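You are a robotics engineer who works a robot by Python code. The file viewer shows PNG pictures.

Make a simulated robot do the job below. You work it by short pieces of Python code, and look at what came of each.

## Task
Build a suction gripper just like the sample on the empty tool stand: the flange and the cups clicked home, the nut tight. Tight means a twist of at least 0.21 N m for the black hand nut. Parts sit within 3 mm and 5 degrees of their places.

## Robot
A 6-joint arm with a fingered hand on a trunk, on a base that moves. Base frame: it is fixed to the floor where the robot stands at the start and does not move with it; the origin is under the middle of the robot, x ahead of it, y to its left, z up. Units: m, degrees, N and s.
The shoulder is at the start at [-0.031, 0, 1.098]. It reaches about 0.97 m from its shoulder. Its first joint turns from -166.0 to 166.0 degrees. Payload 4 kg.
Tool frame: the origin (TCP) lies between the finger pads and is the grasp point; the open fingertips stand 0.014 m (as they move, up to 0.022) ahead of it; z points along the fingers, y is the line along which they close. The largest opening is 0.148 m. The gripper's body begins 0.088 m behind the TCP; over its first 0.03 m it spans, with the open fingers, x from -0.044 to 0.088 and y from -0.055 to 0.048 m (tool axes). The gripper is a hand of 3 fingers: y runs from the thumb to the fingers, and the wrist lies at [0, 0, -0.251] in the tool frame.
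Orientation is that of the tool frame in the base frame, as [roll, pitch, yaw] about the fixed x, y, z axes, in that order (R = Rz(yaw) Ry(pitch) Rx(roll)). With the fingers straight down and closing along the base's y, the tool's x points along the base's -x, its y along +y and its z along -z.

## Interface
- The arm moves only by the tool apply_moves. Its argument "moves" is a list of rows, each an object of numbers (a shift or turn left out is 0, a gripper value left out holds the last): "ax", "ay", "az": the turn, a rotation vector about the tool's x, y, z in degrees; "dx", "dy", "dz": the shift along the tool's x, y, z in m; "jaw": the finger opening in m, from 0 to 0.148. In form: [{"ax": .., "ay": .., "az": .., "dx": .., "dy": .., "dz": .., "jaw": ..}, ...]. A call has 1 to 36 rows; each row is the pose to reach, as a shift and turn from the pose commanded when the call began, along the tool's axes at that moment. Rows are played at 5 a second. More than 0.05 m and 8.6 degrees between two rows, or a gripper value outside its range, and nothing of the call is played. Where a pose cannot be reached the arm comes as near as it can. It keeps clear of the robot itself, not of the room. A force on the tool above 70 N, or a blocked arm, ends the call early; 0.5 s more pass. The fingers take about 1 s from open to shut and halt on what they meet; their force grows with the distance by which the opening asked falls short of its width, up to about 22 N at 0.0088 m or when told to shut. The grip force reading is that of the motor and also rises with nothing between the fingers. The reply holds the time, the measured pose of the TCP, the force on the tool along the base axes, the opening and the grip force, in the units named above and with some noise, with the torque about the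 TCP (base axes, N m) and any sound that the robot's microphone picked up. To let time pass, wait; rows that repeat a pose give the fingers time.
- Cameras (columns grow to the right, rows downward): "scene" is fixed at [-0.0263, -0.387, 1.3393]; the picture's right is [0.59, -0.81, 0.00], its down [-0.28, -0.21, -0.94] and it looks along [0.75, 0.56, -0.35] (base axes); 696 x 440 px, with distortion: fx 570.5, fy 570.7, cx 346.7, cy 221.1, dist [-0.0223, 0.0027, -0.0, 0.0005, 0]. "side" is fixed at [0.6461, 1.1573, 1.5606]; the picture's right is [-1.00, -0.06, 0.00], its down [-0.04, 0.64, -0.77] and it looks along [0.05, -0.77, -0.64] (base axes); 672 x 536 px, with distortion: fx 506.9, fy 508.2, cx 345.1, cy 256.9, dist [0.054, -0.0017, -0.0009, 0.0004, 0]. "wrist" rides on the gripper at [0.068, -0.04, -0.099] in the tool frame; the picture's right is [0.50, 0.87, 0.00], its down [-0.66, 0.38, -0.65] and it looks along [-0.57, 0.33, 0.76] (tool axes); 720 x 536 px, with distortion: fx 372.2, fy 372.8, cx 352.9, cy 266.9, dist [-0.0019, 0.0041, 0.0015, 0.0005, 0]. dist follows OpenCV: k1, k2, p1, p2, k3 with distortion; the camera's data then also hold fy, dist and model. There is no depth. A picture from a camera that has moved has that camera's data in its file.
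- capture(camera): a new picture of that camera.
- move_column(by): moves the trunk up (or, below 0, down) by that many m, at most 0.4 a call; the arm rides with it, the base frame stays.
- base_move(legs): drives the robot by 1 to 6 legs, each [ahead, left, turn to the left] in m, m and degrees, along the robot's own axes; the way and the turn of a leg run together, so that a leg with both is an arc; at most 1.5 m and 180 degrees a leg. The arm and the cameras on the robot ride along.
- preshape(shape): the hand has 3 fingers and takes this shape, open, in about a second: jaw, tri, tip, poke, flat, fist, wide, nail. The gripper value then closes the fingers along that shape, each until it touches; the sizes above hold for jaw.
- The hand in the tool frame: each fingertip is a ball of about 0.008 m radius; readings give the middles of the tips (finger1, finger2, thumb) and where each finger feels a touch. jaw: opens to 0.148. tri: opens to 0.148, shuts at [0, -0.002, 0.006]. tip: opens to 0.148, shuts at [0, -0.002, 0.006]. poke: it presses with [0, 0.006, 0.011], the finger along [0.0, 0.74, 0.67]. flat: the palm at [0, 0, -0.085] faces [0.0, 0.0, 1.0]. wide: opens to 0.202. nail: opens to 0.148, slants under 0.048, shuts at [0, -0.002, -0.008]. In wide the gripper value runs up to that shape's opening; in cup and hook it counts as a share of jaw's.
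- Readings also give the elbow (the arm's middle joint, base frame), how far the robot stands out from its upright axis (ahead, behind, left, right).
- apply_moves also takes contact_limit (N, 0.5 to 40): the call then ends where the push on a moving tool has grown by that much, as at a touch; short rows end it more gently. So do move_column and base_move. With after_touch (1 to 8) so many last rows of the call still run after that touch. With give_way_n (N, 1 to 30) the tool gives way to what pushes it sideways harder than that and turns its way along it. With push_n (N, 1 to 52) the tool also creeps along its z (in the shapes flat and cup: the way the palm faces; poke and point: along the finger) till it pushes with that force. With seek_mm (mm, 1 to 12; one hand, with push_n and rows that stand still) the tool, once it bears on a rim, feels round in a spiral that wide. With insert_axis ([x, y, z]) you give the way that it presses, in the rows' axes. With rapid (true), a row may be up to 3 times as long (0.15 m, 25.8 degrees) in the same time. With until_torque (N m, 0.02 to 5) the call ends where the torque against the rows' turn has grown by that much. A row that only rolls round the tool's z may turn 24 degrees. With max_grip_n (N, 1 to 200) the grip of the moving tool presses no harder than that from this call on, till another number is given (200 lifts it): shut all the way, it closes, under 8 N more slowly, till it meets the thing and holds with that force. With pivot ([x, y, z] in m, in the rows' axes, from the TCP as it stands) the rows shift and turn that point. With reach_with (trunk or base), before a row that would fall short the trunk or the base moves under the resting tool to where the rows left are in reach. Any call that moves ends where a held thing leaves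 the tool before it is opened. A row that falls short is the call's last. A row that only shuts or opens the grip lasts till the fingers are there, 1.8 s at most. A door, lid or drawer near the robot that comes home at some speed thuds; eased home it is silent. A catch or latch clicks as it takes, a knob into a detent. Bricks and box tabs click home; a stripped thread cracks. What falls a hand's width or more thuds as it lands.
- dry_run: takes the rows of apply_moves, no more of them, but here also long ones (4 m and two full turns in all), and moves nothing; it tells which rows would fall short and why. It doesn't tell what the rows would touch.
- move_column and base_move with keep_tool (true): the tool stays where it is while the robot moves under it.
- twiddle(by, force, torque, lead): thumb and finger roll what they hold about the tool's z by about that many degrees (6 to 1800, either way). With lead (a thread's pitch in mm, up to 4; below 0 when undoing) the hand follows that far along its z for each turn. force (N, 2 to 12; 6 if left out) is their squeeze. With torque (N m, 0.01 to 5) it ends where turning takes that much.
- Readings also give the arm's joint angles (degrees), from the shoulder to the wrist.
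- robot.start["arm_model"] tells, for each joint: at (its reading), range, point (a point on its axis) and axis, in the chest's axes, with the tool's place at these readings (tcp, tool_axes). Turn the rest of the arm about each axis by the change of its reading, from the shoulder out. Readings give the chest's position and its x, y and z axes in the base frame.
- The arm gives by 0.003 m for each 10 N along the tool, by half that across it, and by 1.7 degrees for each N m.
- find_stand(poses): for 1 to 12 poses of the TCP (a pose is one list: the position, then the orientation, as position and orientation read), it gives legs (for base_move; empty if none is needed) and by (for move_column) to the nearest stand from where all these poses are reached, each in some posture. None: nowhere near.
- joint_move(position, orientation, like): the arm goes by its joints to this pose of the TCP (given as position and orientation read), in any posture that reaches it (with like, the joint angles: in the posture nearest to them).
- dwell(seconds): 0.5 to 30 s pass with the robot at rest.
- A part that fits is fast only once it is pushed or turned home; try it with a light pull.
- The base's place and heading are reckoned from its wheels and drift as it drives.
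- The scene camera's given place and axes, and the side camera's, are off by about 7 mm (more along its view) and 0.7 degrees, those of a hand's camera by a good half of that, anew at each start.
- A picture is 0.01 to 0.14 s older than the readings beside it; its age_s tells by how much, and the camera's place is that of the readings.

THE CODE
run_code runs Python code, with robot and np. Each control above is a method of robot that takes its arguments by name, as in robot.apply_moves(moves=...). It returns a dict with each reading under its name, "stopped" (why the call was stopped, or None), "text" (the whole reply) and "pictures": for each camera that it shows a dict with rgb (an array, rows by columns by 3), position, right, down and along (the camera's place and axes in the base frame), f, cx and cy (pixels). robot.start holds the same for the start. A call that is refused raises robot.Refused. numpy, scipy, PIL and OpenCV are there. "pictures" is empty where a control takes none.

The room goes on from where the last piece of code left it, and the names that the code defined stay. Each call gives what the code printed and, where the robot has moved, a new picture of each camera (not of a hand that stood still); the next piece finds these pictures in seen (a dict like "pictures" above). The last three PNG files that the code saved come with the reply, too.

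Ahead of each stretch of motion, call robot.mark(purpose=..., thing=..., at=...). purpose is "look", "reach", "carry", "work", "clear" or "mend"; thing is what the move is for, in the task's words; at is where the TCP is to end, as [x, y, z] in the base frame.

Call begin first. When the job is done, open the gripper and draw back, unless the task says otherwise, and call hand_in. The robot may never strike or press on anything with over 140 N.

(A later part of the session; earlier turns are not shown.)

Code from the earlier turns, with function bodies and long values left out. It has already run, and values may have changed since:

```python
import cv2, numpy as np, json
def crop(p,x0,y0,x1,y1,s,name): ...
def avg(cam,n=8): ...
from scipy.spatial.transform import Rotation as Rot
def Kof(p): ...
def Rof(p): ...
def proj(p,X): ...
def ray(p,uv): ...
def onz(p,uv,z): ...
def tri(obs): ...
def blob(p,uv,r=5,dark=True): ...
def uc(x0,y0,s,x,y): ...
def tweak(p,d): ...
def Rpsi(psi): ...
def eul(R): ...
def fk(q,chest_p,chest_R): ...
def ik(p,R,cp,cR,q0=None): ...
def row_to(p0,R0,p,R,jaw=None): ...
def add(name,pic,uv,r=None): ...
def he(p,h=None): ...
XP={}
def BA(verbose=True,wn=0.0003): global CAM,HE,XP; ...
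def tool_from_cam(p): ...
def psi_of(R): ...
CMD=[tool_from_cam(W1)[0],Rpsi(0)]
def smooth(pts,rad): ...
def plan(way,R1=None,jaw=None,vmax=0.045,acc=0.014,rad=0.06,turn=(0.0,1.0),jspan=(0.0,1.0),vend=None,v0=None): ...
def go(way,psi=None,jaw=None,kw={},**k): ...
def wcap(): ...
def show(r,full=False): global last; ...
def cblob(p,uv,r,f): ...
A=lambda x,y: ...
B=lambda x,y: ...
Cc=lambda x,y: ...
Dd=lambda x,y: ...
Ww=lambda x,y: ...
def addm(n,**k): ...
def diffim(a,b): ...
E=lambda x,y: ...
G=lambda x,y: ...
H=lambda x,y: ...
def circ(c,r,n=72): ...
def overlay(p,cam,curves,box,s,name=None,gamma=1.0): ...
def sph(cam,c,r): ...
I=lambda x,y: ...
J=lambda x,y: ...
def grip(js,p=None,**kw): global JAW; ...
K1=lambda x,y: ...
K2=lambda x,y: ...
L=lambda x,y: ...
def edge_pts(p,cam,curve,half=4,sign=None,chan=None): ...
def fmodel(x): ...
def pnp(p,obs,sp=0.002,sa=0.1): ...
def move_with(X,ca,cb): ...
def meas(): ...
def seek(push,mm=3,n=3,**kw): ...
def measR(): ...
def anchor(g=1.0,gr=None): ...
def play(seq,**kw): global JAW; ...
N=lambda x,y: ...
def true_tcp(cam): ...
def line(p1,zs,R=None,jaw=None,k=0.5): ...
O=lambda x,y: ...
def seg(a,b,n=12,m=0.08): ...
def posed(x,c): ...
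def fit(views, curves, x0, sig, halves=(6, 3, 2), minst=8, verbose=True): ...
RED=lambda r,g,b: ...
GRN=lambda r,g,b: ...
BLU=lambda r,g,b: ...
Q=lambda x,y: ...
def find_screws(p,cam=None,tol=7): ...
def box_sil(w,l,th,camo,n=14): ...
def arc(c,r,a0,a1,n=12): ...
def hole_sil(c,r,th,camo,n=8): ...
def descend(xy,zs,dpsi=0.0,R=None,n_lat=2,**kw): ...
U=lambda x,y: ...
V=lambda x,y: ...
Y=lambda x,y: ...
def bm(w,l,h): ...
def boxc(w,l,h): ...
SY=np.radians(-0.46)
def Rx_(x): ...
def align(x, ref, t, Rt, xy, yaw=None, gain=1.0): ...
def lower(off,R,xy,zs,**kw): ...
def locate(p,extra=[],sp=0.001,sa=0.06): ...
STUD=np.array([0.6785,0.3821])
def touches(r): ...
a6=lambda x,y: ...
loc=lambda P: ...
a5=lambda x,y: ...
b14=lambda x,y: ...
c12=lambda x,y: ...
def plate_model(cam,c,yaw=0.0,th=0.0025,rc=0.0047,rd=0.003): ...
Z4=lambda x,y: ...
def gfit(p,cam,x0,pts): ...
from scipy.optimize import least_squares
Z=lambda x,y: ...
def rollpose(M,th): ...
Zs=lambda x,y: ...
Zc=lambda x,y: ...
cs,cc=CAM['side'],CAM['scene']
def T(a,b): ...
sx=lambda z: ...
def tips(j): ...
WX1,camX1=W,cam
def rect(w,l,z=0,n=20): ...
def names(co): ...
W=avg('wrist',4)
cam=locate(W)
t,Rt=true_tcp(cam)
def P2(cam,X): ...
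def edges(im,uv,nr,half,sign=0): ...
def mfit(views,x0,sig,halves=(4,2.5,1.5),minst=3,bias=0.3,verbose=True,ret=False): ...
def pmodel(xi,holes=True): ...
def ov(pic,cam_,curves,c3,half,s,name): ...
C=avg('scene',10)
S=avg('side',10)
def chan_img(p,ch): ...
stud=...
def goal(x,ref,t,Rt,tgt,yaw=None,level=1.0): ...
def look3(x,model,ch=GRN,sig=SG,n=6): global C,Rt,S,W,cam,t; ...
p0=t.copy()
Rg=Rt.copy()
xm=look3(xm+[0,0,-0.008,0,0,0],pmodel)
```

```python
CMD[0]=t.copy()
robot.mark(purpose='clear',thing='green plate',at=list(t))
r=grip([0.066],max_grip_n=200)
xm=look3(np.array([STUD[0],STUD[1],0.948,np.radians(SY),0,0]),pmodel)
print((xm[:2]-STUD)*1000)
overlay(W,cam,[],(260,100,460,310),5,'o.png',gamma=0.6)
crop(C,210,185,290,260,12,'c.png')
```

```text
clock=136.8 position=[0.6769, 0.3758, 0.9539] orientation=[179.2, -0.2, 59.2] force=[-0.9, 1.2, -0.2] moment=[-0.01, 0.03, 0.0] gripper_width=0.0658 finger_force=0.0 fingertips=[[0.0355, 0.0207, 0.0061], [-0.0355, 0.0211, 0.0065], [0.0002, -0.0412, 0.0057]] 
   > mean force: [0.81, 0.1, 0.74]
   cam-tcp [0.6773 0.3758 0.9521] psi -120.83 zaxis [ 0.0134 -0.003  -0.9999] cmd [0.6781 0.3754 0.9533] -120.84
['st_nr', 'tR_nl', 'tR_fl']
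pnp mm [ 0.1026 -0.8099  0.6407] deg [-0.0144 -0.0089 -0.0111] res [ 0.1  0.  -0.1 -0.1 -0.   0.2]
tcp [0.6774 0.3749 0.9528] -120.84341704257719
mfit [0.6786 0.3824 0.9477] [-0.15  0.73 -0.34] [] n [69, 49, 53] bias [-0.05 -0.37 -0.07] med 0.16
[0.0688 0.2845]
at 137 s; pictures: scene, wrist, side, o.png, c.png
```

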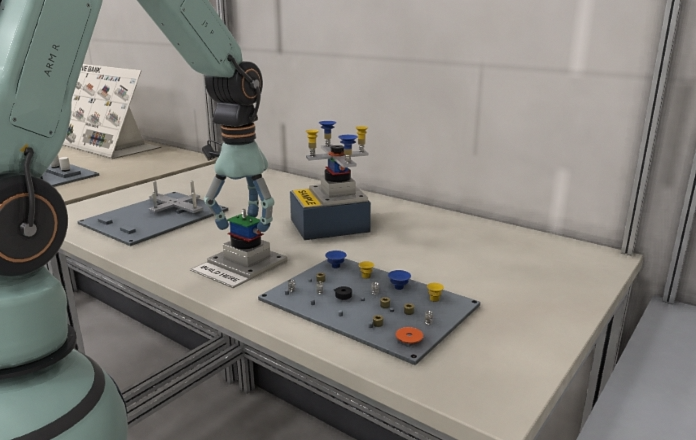

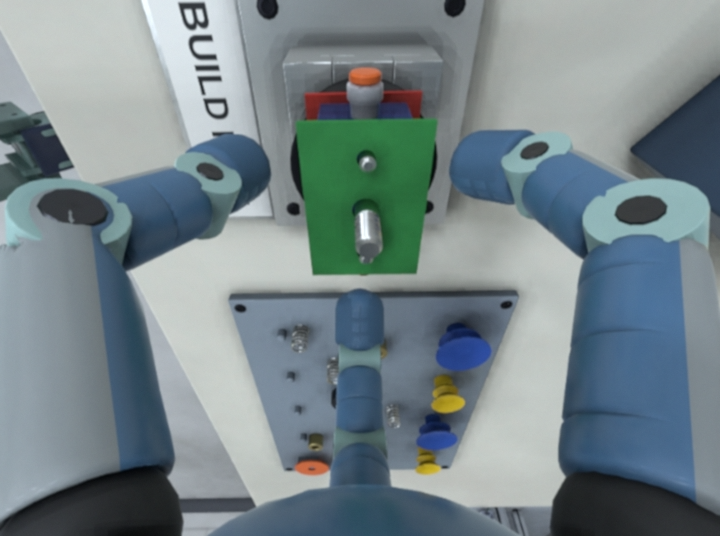

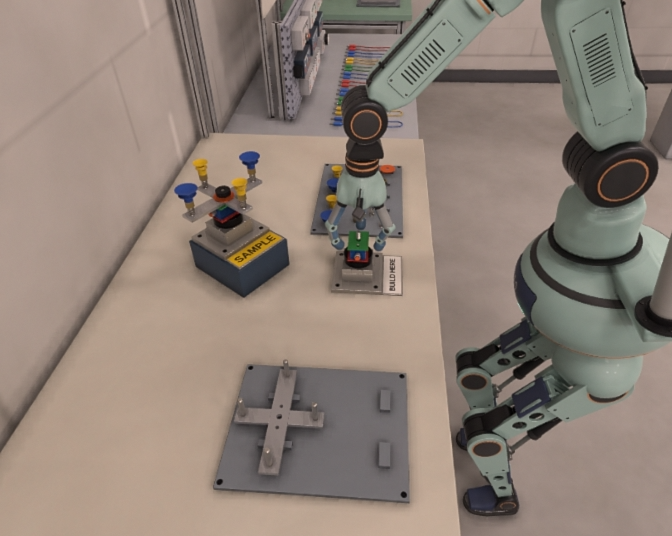

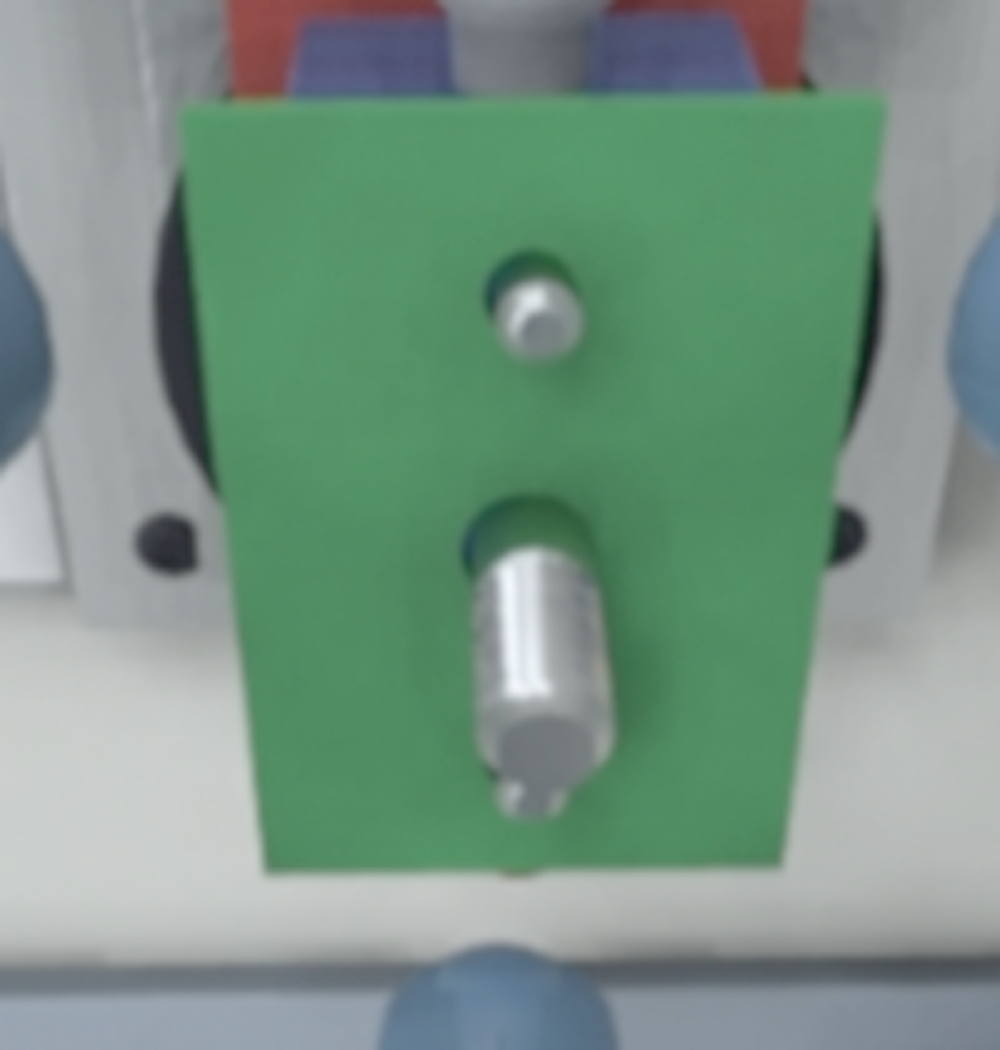

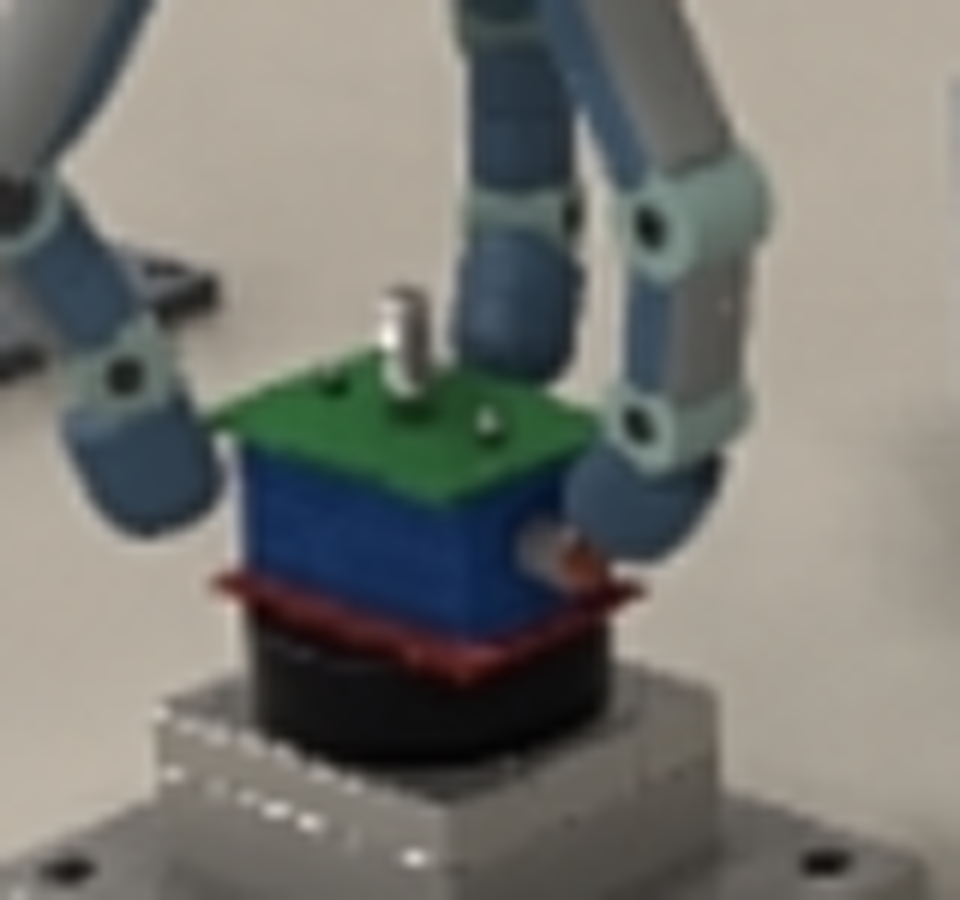

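```python
WG,camG=W,cam
Zx=lambda x,y: uc(260,310,4,x,y)
zt=0.8812
for n,q in [('nearL',(600,151)),('nearR',(778,153)),('inNL',(563,358)),('Lnear',(88,352)),('Lfar',(107,440)),('Rnear',(1190,367)),('Rfar',(1140,455)),('farL',(530,576)),('farR',(650,578)),('ctr',(630,404)),('h1',(519,403)),('inFL',(541,448)),('inFR',(683,450))]:
    print(n,(np.array(onz(camX1,Zx(*q),zt))-XP['cross']).round(4))
for n,q in [('blk',(866,287)),('blk',(931,288))]: print(n,(np.array(onz(camX1,Zx(*q),0.8752))-XP['cross']).round(4))
for n,q in [('blkb',(862,250)),('blkb',(920,251))]: print(n,(np.array(onz(camX1,Zx(*q),0.867))-XP['cross']).round(4))
for z in (0.874,0.8752,0.876): print(z,(np.array(onz(camX1,Zx(597,118),z))-XP['cross']).round(4))
crop(S,225,350,335,485,8,'s.png')
crop(C,135,170,215,225,13,'c.png')
```

```text
nearL [-0.067  -0.0118 -0.0003]
nearR [-0.0668  0.012  -0.0003]
inNL [-0.014  -0.0123 -0.0003]
Lnear [-0.0149 -0.0869 -0.0003]
Lfar [ 0.0134 -0.0872 -0.0003]
Rnear [-0.0126  0.0865 -0.0003]
Rfar [ 0.0163  0.0884 -0.0003]
farL [ 0.0662 -0.0118 -0.0003]
farR [ 0.0668  0.0113 -0.0003]
ctr [ 0.0003 -0.0001 -0.0003]
h1 [ 0.0002 -0.0183 -0.0003]
inFL [ 0.0153 -0.0135 -0.0003]
inFR [ 0.0157  0.0106 -0.0003]
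blk [-0.025   0.0344 -0.0063]
blk [-0.0248  0.0445 -0.0063]
blkb [-0.0225  0.0363 -0.0145]
blkb [-0.0224  0.0456 -0.0145]
0.874 [-0.0648 -0.0112 -0.0075]
0.8752 [-0.0663 -0.0115 -0.0063]
0.876 [-0.0674 -0.0117 -0.0055]
at 137 s; pictures: s.png, c.png
```

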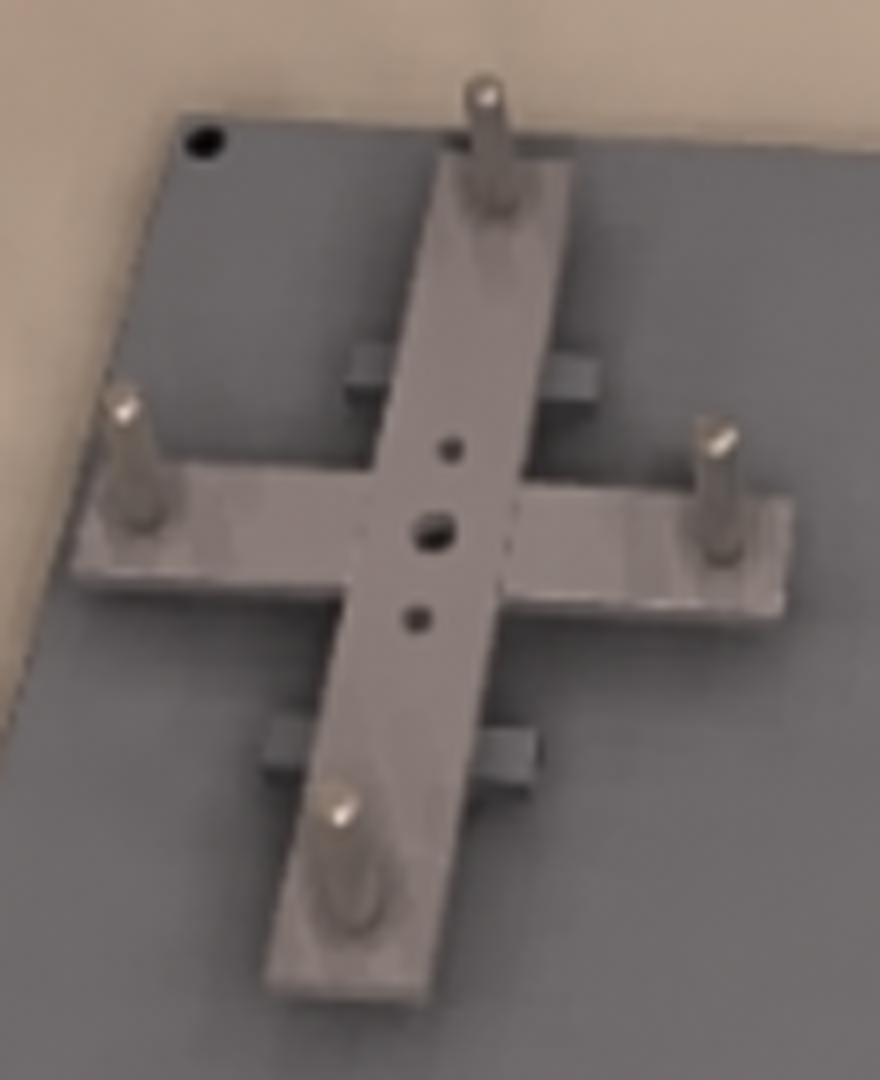

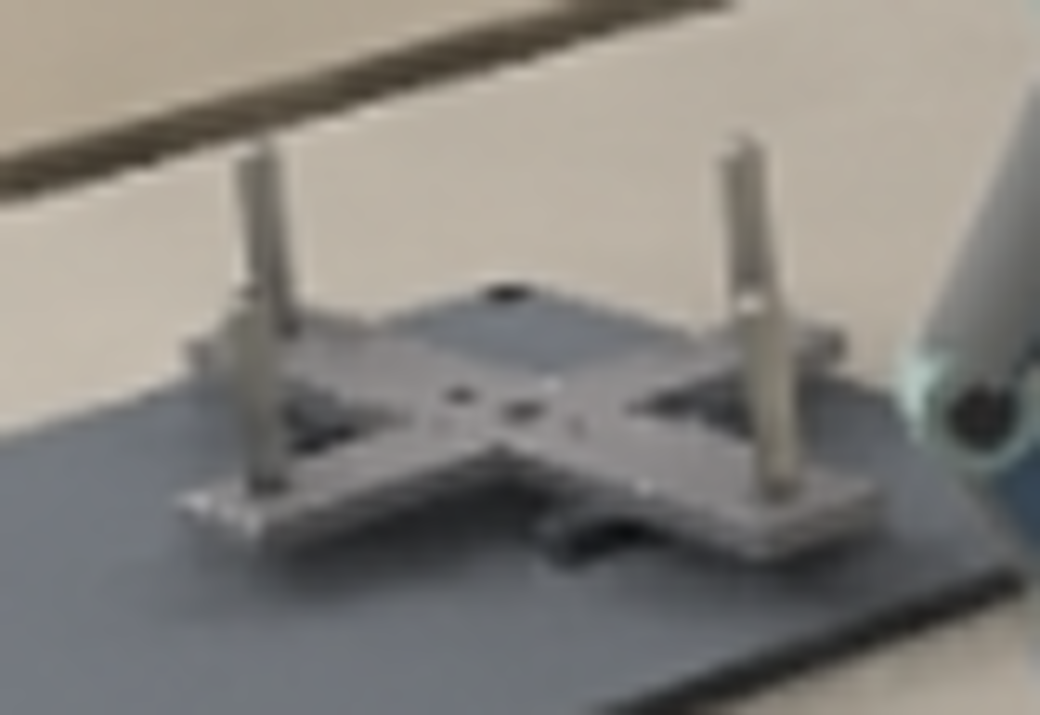

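```python
CMD[0]=t.copy(); CMD[1]=Rt.copy()
XC=XP['cross'][:2]
tg=np.r_[XC+[0.0145,-0.014],0.903]
robot.mark(purpose='reach',thing='cross',at=list(tg))
r=go([t+[0,0,0.045],np.array([0.74,0.56,1.0]),np.r_[tg[:2]-[0.004,0.012],0.975],np.r_[tg[:2],0.945],tg],psi=-75,jaw=0.060,rad=0.03,turn=(0.15,0.75),jspan=(0.2,0.5))
W=avg('wrist',5); cam=locate(W); t,Rt=true_tcp(cam); print(t,psi_of(Rt))
def seg(a,b,n=12):
    u=np.linspace(0.08,0.92,n)[:,None]; return np.array(a,float)*(1-u)+np.array(b,float)*u
XV=np.array([(14,12),(14,87),(-14,87),(-14,12),(-67,12),(-67,-12),(-14,-12),(-14,-87),(14,-87),(14,-12),(67,-12),(67,12)])*1e-3
def cross_curves(x,cam_,holes=True):
    co=Rx_(x).T@(np.array(cam_['position'])-x[:3]); out=[]
    for a,b in zip(XV,np.roll(XV,-1,0)):
        nr=np.array([b[1]-a[1],a[0]-b[0]]); z=-0.006 if nr@(co[:2]-a)>0 else 0
        out.append(seg([*a,z],[*b,z],int(np.linalg.norm(b-a)/0.004)))
    if holes: out+=[circ([0,0,0],.0047,24),circ([0,.018,0],.003,16),circ([0,-.018,0],.003,16)]
    return out
def xmodel(xi,holes=True):
    cache={}
    def m(x,cam_):
        if id(cam_) not in cache: cache[id(cam_)]=cross_curves(xi,cam_,holes)
        return [posed(x,c) for c in cache[id(cam_)]]
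    return m
x0=np.r_[XP['cross'],0,0,0]
overlay(W,cam,xmodel(x0)(x0,cam),(100,0,620,400),2.2 if False else 2,'o.png')
```

```text
clock=140.0 position=[0.7958, 0.7232, 0.9048] orientation=[180.0, 0.3, 105.2] force=[0.6, 1.1, 0.7] moment=[-0.03, 0.03, 0.01] gripper_width=0.0596 finger_force=0.1 fingertips=[[0.0325, 0.0189, 0.0063], [-0.0323, 0.0198, 0.0059], [0.0, -0.0381, 0.0063]] 
   cam-tcp [0.7942 0.7241 0.9046] psi -74.96 zaxis [ 0.0008 -0.002  -1.    ] cmd [0.7963 0.7229 0.903 ] -75.0
['tL_fr']
pnp mm [ 1.4682  0.9152 -0.0305] deg [ 0.0061 -0.007   0.0119] res [0.1 0. ]
[0.7957 0.725  0.9045] -74.94673918576113
at 140 s; pictures: scene, wrist, side, o.png
```

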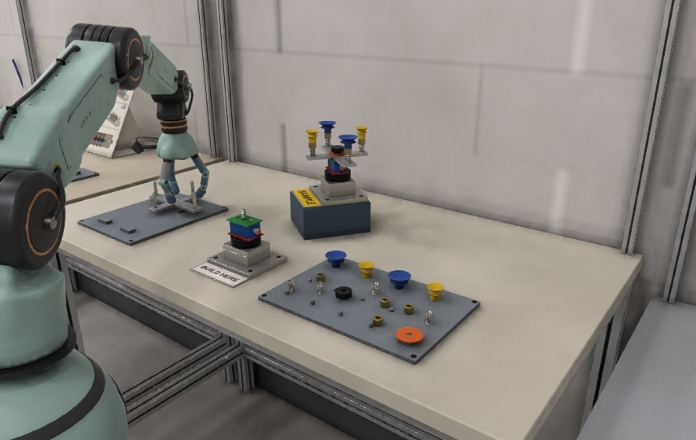

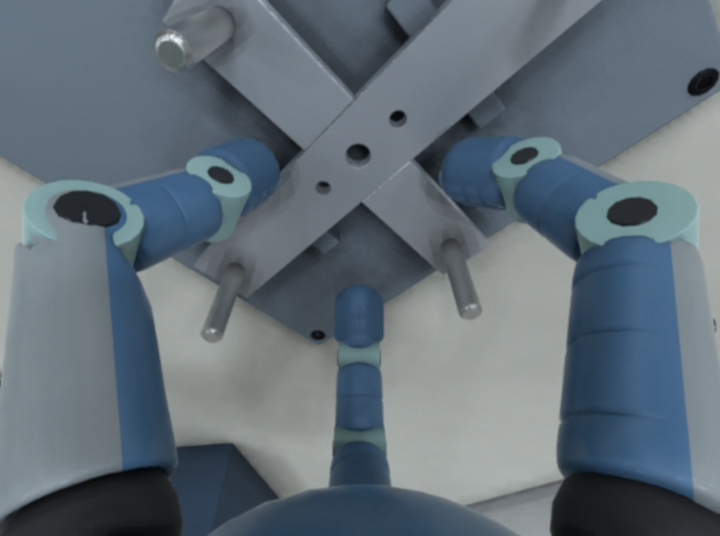

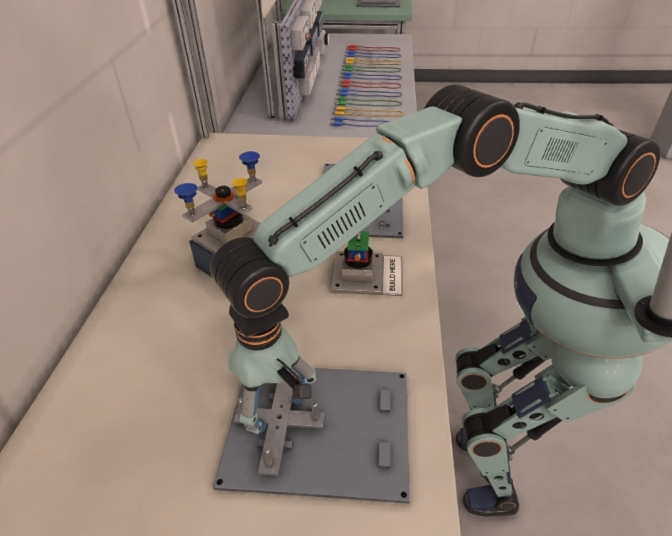

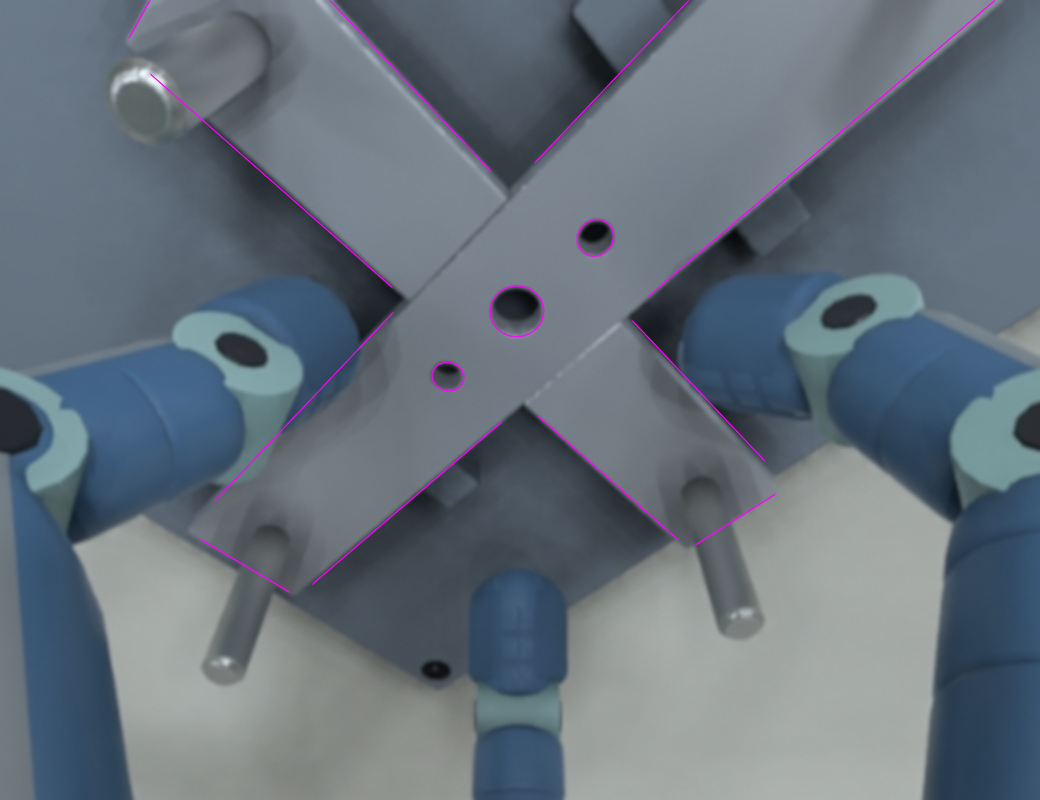

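```python
xx=mfit([(W,cam,None,xmodel(x0))],x0,[.002,.002,.0005,.03,.005,.005])
Zo=lambda x,y: uc(100,0,2,x,y)
for q,pp in [((143,105),(-.055,0)),((741,622),(.055,0)),((224,668),(0,-.075))]:
    b=posed(xx,np.array([[*pp,0]]))[0]
    zs=np.arange(0.03,0.05,0.0002); e=[np.linalg.norm(P2(cam,[b+[0,0,z]])[0]-np.array(Zo(*q))) for z in zs]; print(zs[np.argmin(e)],min(e))
CMD[0]=t.copy(); CMD[1]=Rt.copy()
xy=xx[:2]+[0.0145,-0.014]
robot.mark(purpose='reach',thing='cross',at=[xy[0],xy[1],0.8842])
r=descend(xy,[0.902,0.898,0.893,0.889,0.886,0.8842],R=Rpsi(-75+np.degrees(xx[3])),contact_limit=3)
W=avg('wrist',4); cam=locate(W); t,Rt=true_tcp(cam); print(t,psi_of(Rt))
xx=mfit([(W,cam,None,xmodel(xx))],xx,[.002,.002,.0005,.03,.005,.005]); print((t-xx[:3])*1000)
```

```text
mfit [0.7818 0.7368 0.8814] [-0.55  0.03  0.18] [] n [146] bias [0.35] med 0.18
0.03759999999999995 1.4152399672047138
0.037199999999999955 0.8740493149638332
0.03659999999999996 0.327266671072966
clock=141.6 position=[0.7973, 0.7227, 0.8847] orientation=[-180.0, 0.3, 104.7] force=[-0.2, 0.1, 0.9] moment=[0.02, -0.01, -0.02] gripper_width=0.0596 finger_force=0.0 fingertips=[[0.0325, 0.0189, 0.0063], [-0.0323, 0.0198, 0.0059], [0.0, -0.0381, 0.0063]] 
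   cam-tcp [0.7972 0.7216 0.8832] psi -75.43 zaxis [-0.0007 -0.0009 -1.    ] cmd [0.7963 0.7228 0.8842] -75.55
['tL_fr']
pnp mm [0.5211 0.3516 0.0311] deg [ 0.0022 -0.0036  0.0061] res [0. 0.]
[0.7977 0.722  0.8832] -75.42803500431717
mfit [0.7823 0.736  0.881 ] [-0.5   0.08  0.29] [] n [150] bias [0.36] med 0.21
[ 15.3959 -14.0231   2.2536]
at 142 s; pictures: scene, wrist, side
```

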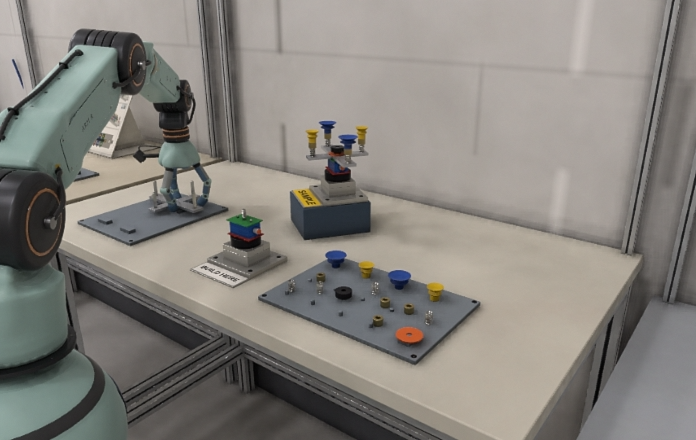

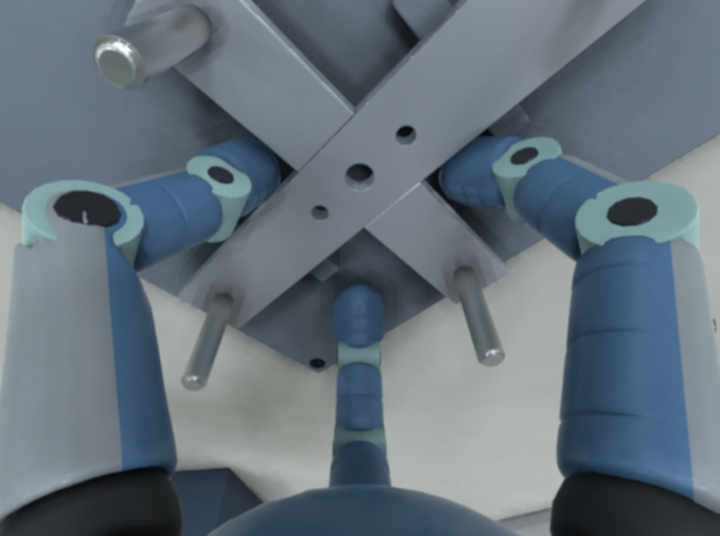

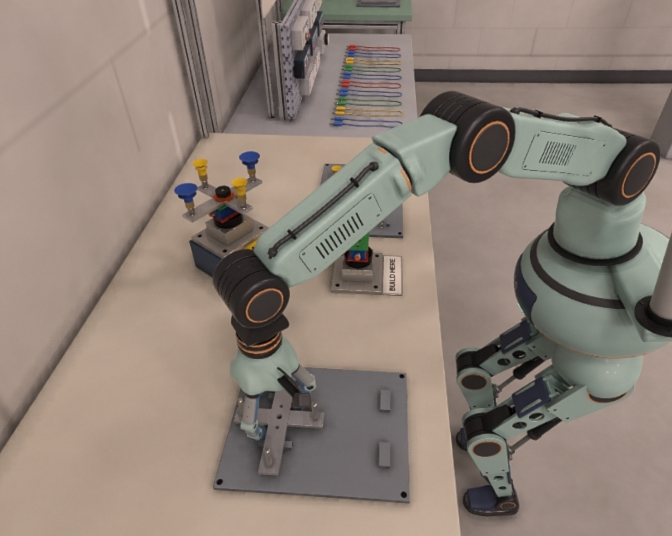

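```python
CMD[0]=t.copy(); CMD[1]=Rt.copy()
pg=xx[:3]+[0.0126,-0.0107,0.0034]
robot.mark(purpose='reach',thing='cross',at=list(pg))
r=grip([0.055,0.0],p=pg,max_grip_n=12)
W=avg('wrist',4); cam=locate(W); t,Rt=true_tcp(cam); print(t,psi_of(Rt))
xx=mfit([(W,cam,None,xmodel(xx))],xx,[.003,.003,.001,.05,.02,.02],halves=(8,4,2,1.5)); print((t-xx[:3])*1000)
overlay(W,cam,xmodel(xx)(xx,cam),(100,0,620,400),2,'o.png')
```

```text
clock=142.7 position=[0.7946, 0.7245, 0.886] orientation=[179.9, 0.2, 104.7] force=[0.0, 0.5, 0.6] moment=[0.05, -0.01, 0.01] gripper_width=0.0489 finger_force=0.0 fingertips=[[0.0251, 0.0154, 0.006], [-0.0242, 0.0141, 0.0061], [0.0001, -0.0353, 0.0053]] 
   > touch: [[0.0229, 0.0115, 0.0058], -, [0.0032, -0.0328, 0.0069]]
   cam-tcp [0.7948 0.7254 0.8842] psi -75.4 zaxis [ 0.0018 -0.0015 -1.    ] cmd [0.7949 0.7253 0.8844] -75.43
['tL_fr']
pnp mm [0.421  0.145  0.1885] deg [-0.0005 -0.0041  0.0043] res [0. 0.]
[0.7953 0.7256 0.8844] -75.39461758426263
mfit [0.7814 0.7346 0.8808] [-0.54 -0.13  0.37] [] n [142] bias [0.4] med 0.17
[13.9011 -9.0125  3.5401]
at 143 s; pictures: scene, wrist, side, o.png
```

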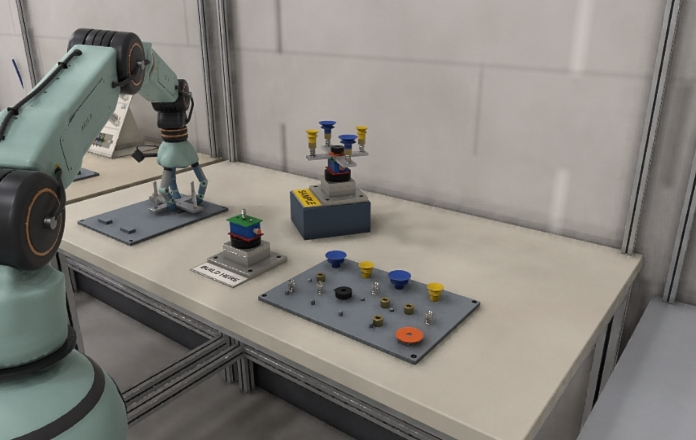

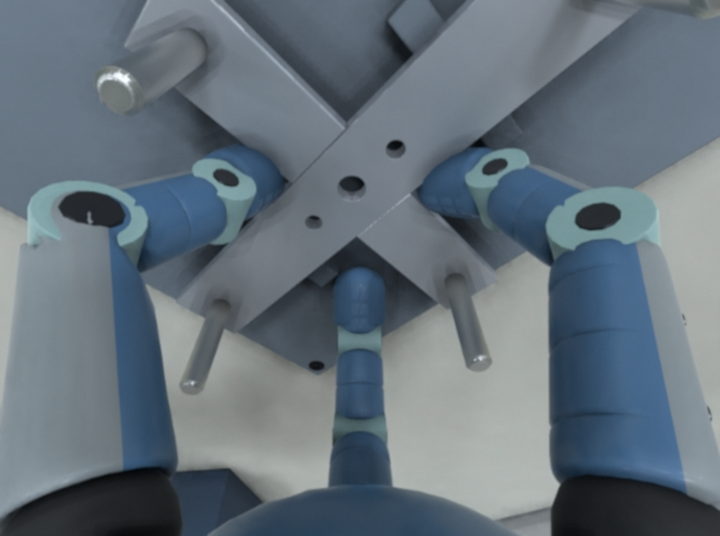

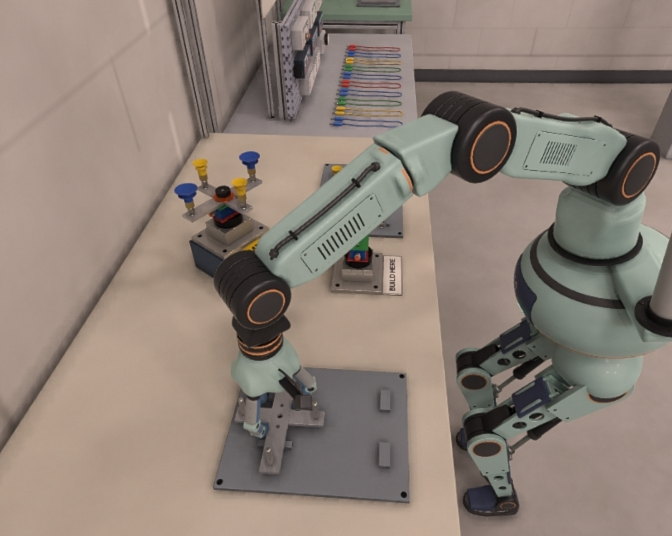

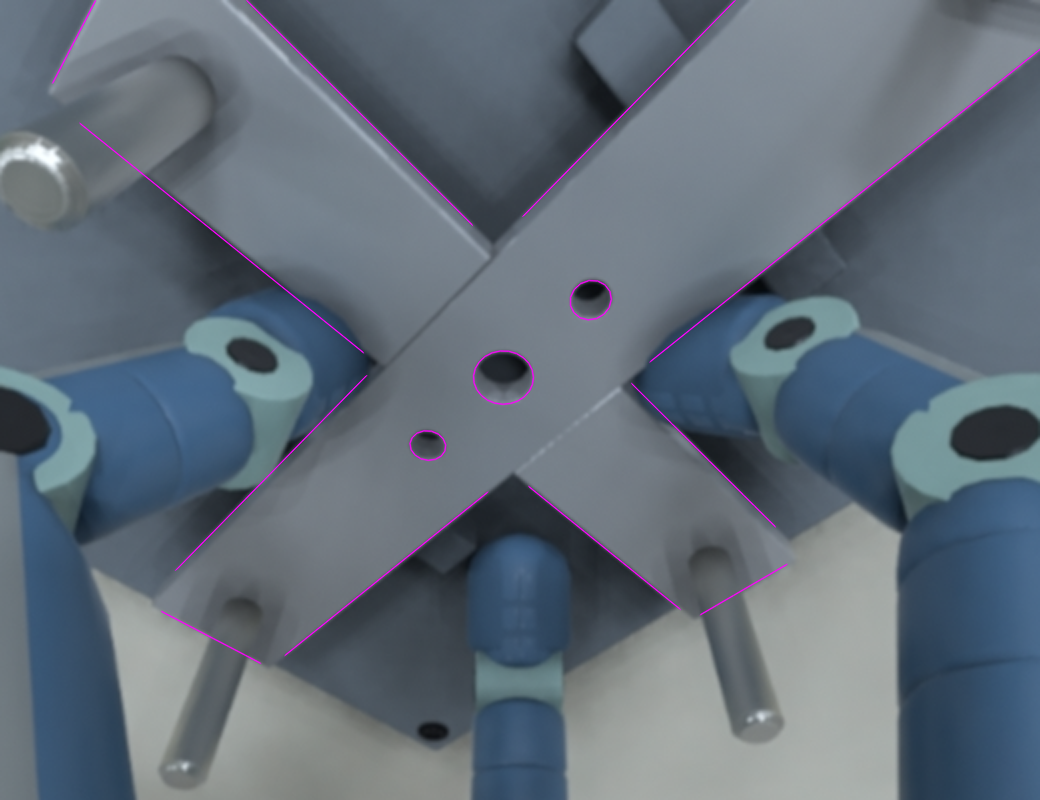

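```python
r=robot.dwell(seconds=1.0); last=r; show(r)
W=avg('wrist',4); cam=locate(W); t,Rt=true_tcp(cam); print(t,psi_of(Rt))
xx=mfit([(W,cam,None,xmodel(xx))],xx,[.003,.003,.001,.05,.02,.02],halves=(8,4,2,1.5)); print((t-xx[:3])*1000)
```

```text
clock=143.7 position=[0.7945, 0.7242, 0.8858] orientation=[-180.0, 0.3, 104.7] force=[-0.1, 0.5, -0.2] moment=[0.0, 0.02, -0.04] gripper_width=0.0436 finger_force=0.1 fingertips=[[0.0271, 0.0163, 0.0047], [-0.0122, 0.0076, 0.0062], [0.0001, -0.0353, 0.0053]] 
   > mean force: [0.02, -0.29, 0.39]
   > touch: [-, -, [0.0017, -0.0303, 0.0064]]
   cam-tcp [0.7948 0.7251 0.8841] psi -75.41 zaxis [ 0.0014 -0.0021 -1.    ] cmd [0.7949 0.7253 0.8844] -75.43
['tL_fr']
pnp mm [0.3465 0.1327 0.1462] deg [-0.0003 -0.0034  0.0037] res [0. 0.]
[0.7951 0.7253 0.8842] -75.4020604676865
mfit [0.7812 0.7344 0.8809] [-0.81 -0.15  0.33] [] n [147] bias [0.37] med 0.18
[13.965  -9.1452  3.3068]
at 144 s; pictures: scene, wrist, side
```

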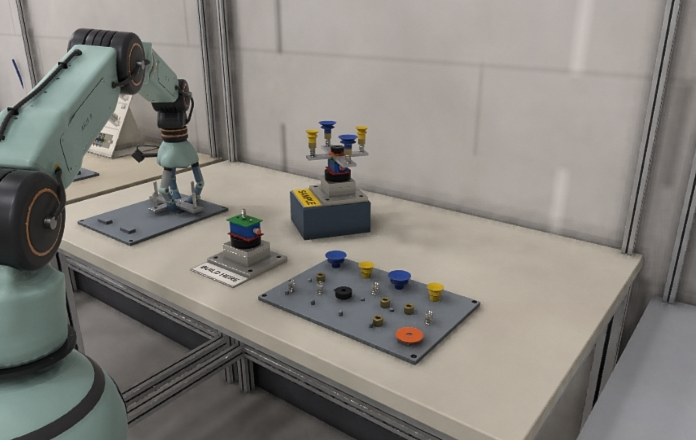

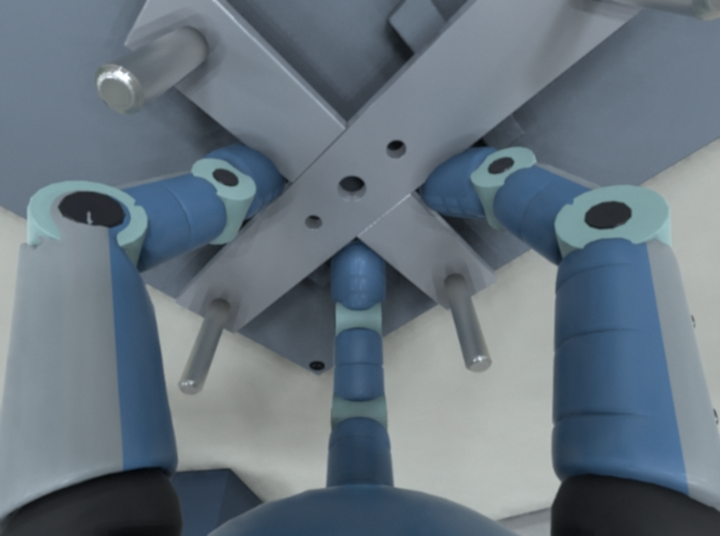

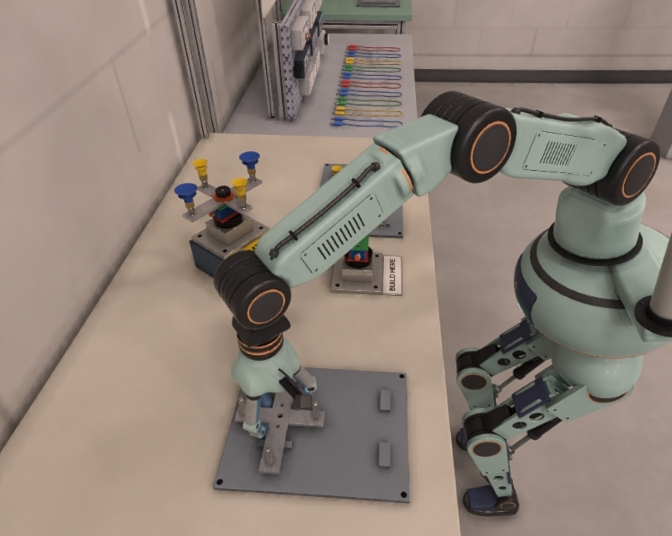

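```python
r=robot.dwell(seconds=1.0); last=r; show(r)
W=avg('wrist',4); cam=locate(W); t,Rt=true_tcp(cam); print(t,psi_of(Rt))
xx=mfit([(W,cam,None,xmodel(xx))],xx,[.003,.003,.001,.05,.02,.02],halves=(8,4,2,1.5)); print((t-xx[:3])*1000)
```

```text
clock=144.7 position=[0.7952, 0.7249, 0.884] orientation=[-180.0, 0.3, 104.7] force=[0.5, 0.7, -0.5] moment=[0.01, -0.01, 0.03] gripper_width=0.0408 finger_force=12.6 fingertips=[[0.0251, 0.0142, 0.0047], [-0.0077, 0.0052, 0.0049], [-0.0001, -0.0334, 0.0047]] 
   > mean force: [-0.22, -0.27, 0.02]
   > touch: [[0.0213, 0.0132, 0.0053], [-0.0049, 0.0028, 0.0052], [0.0002, -0.0289, 0.0045]]
   cam-tcp [0.7945 0.7246 0.8837] psi -75.33 zaxis [ 0.0001 -0.0019 -1.    ] cmd [0.7949 0.7253 0.8844] -75.43
['tL_fr']
pnp mm [ 0.6886  0.4918 -0.0006] deg [ 0.0032 -0.0042  0.0079] res [0.1 0. ]
[0.7952 0.7251 0.8837] -75.32705236385193
mfit [0.7812 0.7347 0.8812] [ 0.61 -0.29 -0.55] [] n [135] bias [0.41] med 0.18
[14.041  -9.6002  2.4973]
at 145 s; pictures: scene, wrist, side
```

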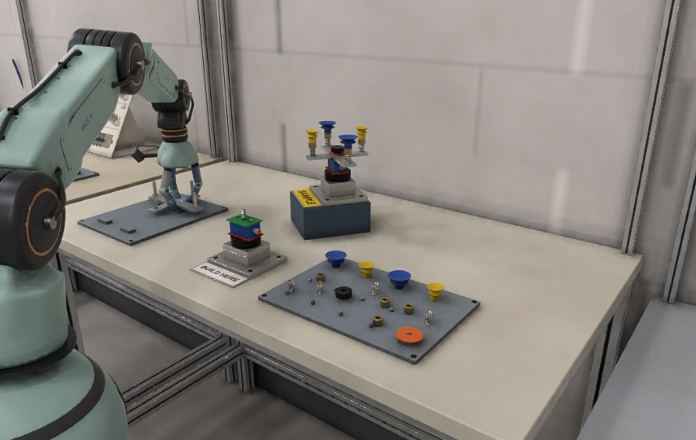

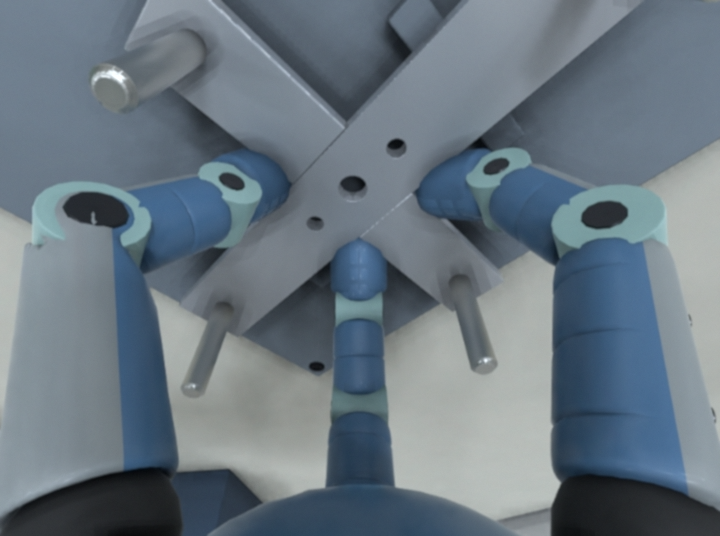

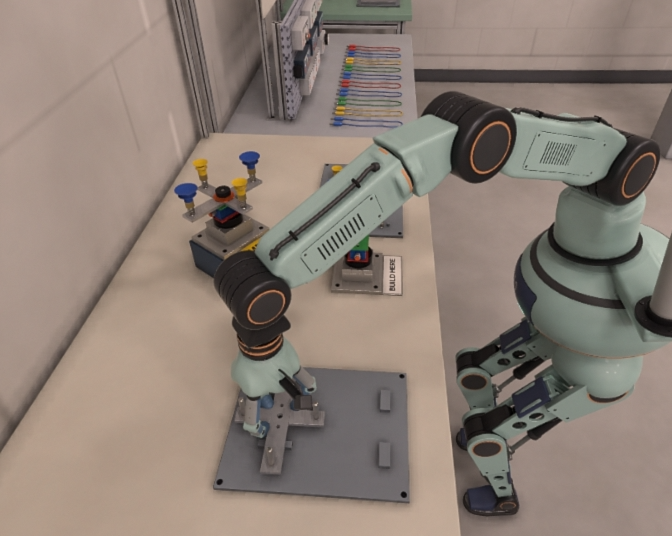

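```python
CMD[0]=t.copy(); CMD[1]=Rt.copy()
relX=(Rt.T@(xx[:3]-t), Rt.T@Rx_(xx))
def pred(rel):
    Ro=Rt@rel[1]
    s=least_squares(lambda a:(Rx_(np.r_[0,0,0,a])-Ro).ravel(),[np.arctan2(Ro[1,0],Ro[0,0]),0,0])
    return np.r_[t+Rt@rel[0],s.x]
robot.mark(purpose='carry',thing='cross',at=list(t+[0,0,0.03]))
r=play([(t+[0,0,z],Rt,None) for z in (0.003,0.010,0.02,0.027,0.03)])
W=avg('wrist',4); cam=locate(W); t,Rt=true_tcp(cam); print(t,psi_of(Rt))
xx=pred(relX); print(xx[:3],np.degrees(xx[3:]))
xx=mfit([(W,cam,None,xmodel(xx))],xx,[.003,.003,.002,.05,.05,.05],halves=(8,4,2,1.5)); print((t-xx[:3])*1000)
```

```text
clock=146.0 position=[0.7937, 0.7234, 0.9144] orientation=[-180.0, 0.3, 104.7] force=[-0.1, -1.1, -0.8] moment=[0.01, 0.01, 0.02] gripper_width=0.0404 finger_force=12.0 fingertips=[[0.0257, 0.0154, 0.005], [-0.0077, 0.0052, 0.0049], [-0.0001, -0.0334, 0.0047]] 
   > touch: [[0.0208, 0.0131, 0.0052], [-0.0047, 0.0036, 0.0055], [-0.0012, -0.0287, 0.0054]]
   cam-tcp [0.7937 0.7254 0.9132] psi -75.39 zaxis [ 0.002 -0.002 -1.   ] cmd [0.7952 0.7251 0.9137] -75.33
['tL_fr', 'tL_fl']
pnp mm [0.0187 0.16   0.3183] deg [-0.002  -0.0022  0.0044] res [ 0.  0.  0. -0.]
[0.7937 0.7255 0.9135] -75.38719524363907
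[0.7797 0.7351 0.911 ] [ 0.5533 -0.3019 -0.6544]
mfit [0.7796 0.7353 0.911 ] [ 0.53 -1.02 -1.16] [] n [118] bias [0.34] med 0.14
[14.0575 -9.7543  2.5682]
at 146 s; pictures: scene, wrist, side
```

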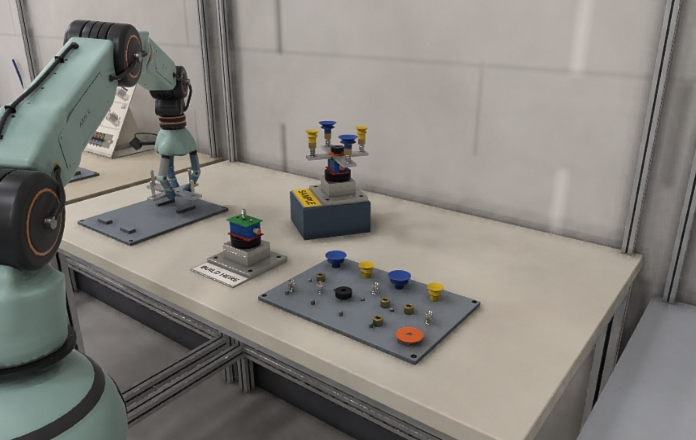

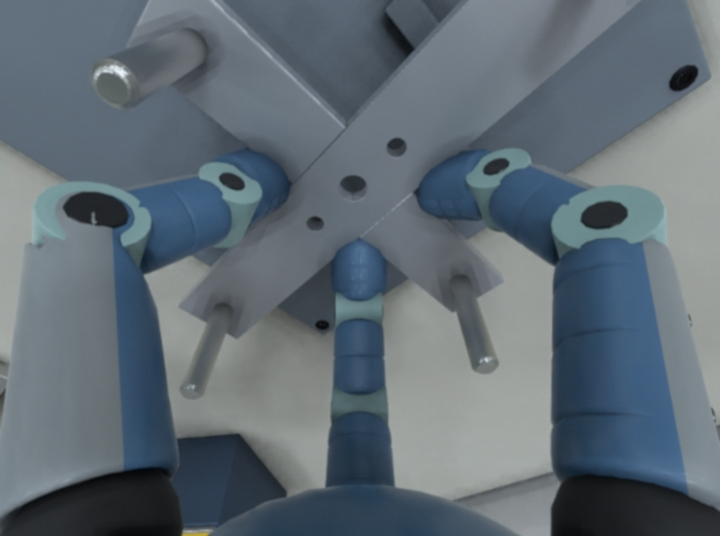

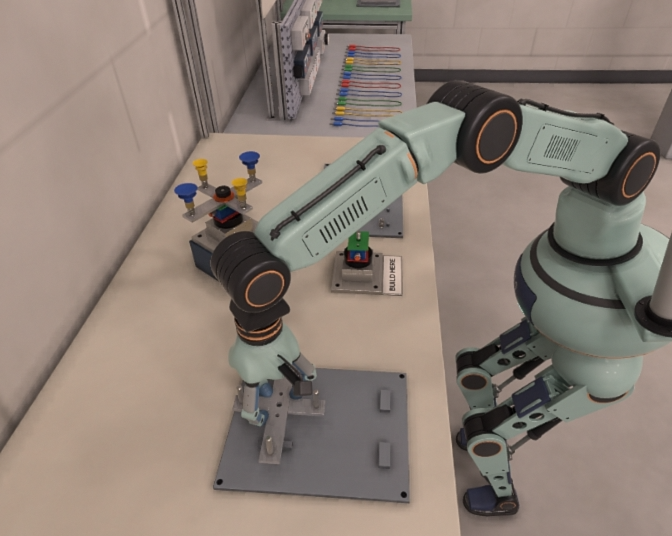

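```python
CMD[0]=t.copy(); CMD[1]=Rt.copy()
relX=(Rt.T@(xx[:3]-t), Rt.T@Rx_(xx))
ST2=np.array([0.6787,0.3821])
pg,Rg=goal(xx,[0,0,-0.006],t,Rt,[ST2[0]-0.001,ST2[1],0.9735],yaw=SY)
robot.mark(purpose='carry',thing='cross',at=list(pg))
r=play(plan([np.array([0.775,0.68,0.985]),np.array([0.72,0.50,1.003]),pg+[0.003,0.02,0.018],pg+[0,0,0.012],pg],R1=Rg,vmax=0.04,acc=0.010,rad=0.03))
W=avg('wrist',4); C=avg('scene',8); S=avg('side',8); cam=locate(W); t,Rt=true_tcp(cam); print(t,psi_of(Rt))
xx=pred(relX); print(xx[:3],np.degrees(xx[3:]))
SX=[.003,.003,.002,.05,.05,.05]
xw=mfit([(W,cam,None,xmodel(xx))],xx,SX,halves=(6,3,2,1.5)); print((t-xw[:3])*1000)
xx=mfit([(W,cam,None,xmodel(xw)),(C,cc,None,xmodel(xw,False)),(S,cs,None,xmodel(xw,False))],xw,SX,halves=(2,1.5))
stud=[circ([*ST2,0.9692],0.0031),circ([*ST2,0.967],0.004)]+[circ([ST2[0],ST2[1]+d,0.9515],0.0025) for d in (-.018,.018)]
overlay(W,cam,xmodel(xx)(xx,cam)+stud,(280,110,440,260),6,'o.png')
ov(C,cc,xmodel(xx,False)(xx,cc)+stud,xx[:3],55,9,'c.png')
```

```text
clock=149.2 position=[0.6906, 0.3701, 0.9808] orientation=[-179.0, -1.3, 103.7] force=[0.0, 1.4, -1.5] moment=[-0.04, -0.02, -0.01] gripper_width=0.0394 finger_force=12.0 fingertips=[[0.025, 0.0162, 0.0049], [-0.009, 0.0055, 0.0055], [0.0001, -0.0331, 0.0056]] 
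   > touch: [[0.02, 0.0142, 0.0043], [-0.0055, 0.0039, 0.0057], [-0.0005, -0.0288, 0.0048]]
   cam-tcp [0.6925 0.3708 0.9801] psi -76.3 zaxis [-0.0229  0.0195 -0.9995] cmd [0.6917 0.3722 0.9816] -75.91
['tR_nl', 'tR_fl', 'sa_nr']
pnp mm [-0.5933  0.7161  0.2829] deg [0.002  0.0208 0.0098] res [-0.2 -0.   2.8  0.  -0.1 -0.1]
[0.6919 0.3716 0.9804] -76.29076790408939
[0.6779 0.3816 0.9784] [-0.3901  0.193   0.3069]
mfit [0.6792 0.3815 0.9786] [-1.17  1.34  0.79] [] n [129] bias [0.48] med 0.18
[12.6932 -9.9884  1.7607]
mfit [0.6792 0.3816 0.9786] [-1.3   1.13  0.87] [] n [130, 109, 100] bias [0.56 0.04 0.  ] med 0.16
at 149 s; pictures: scene, wrist, side, o.png, c.png
```

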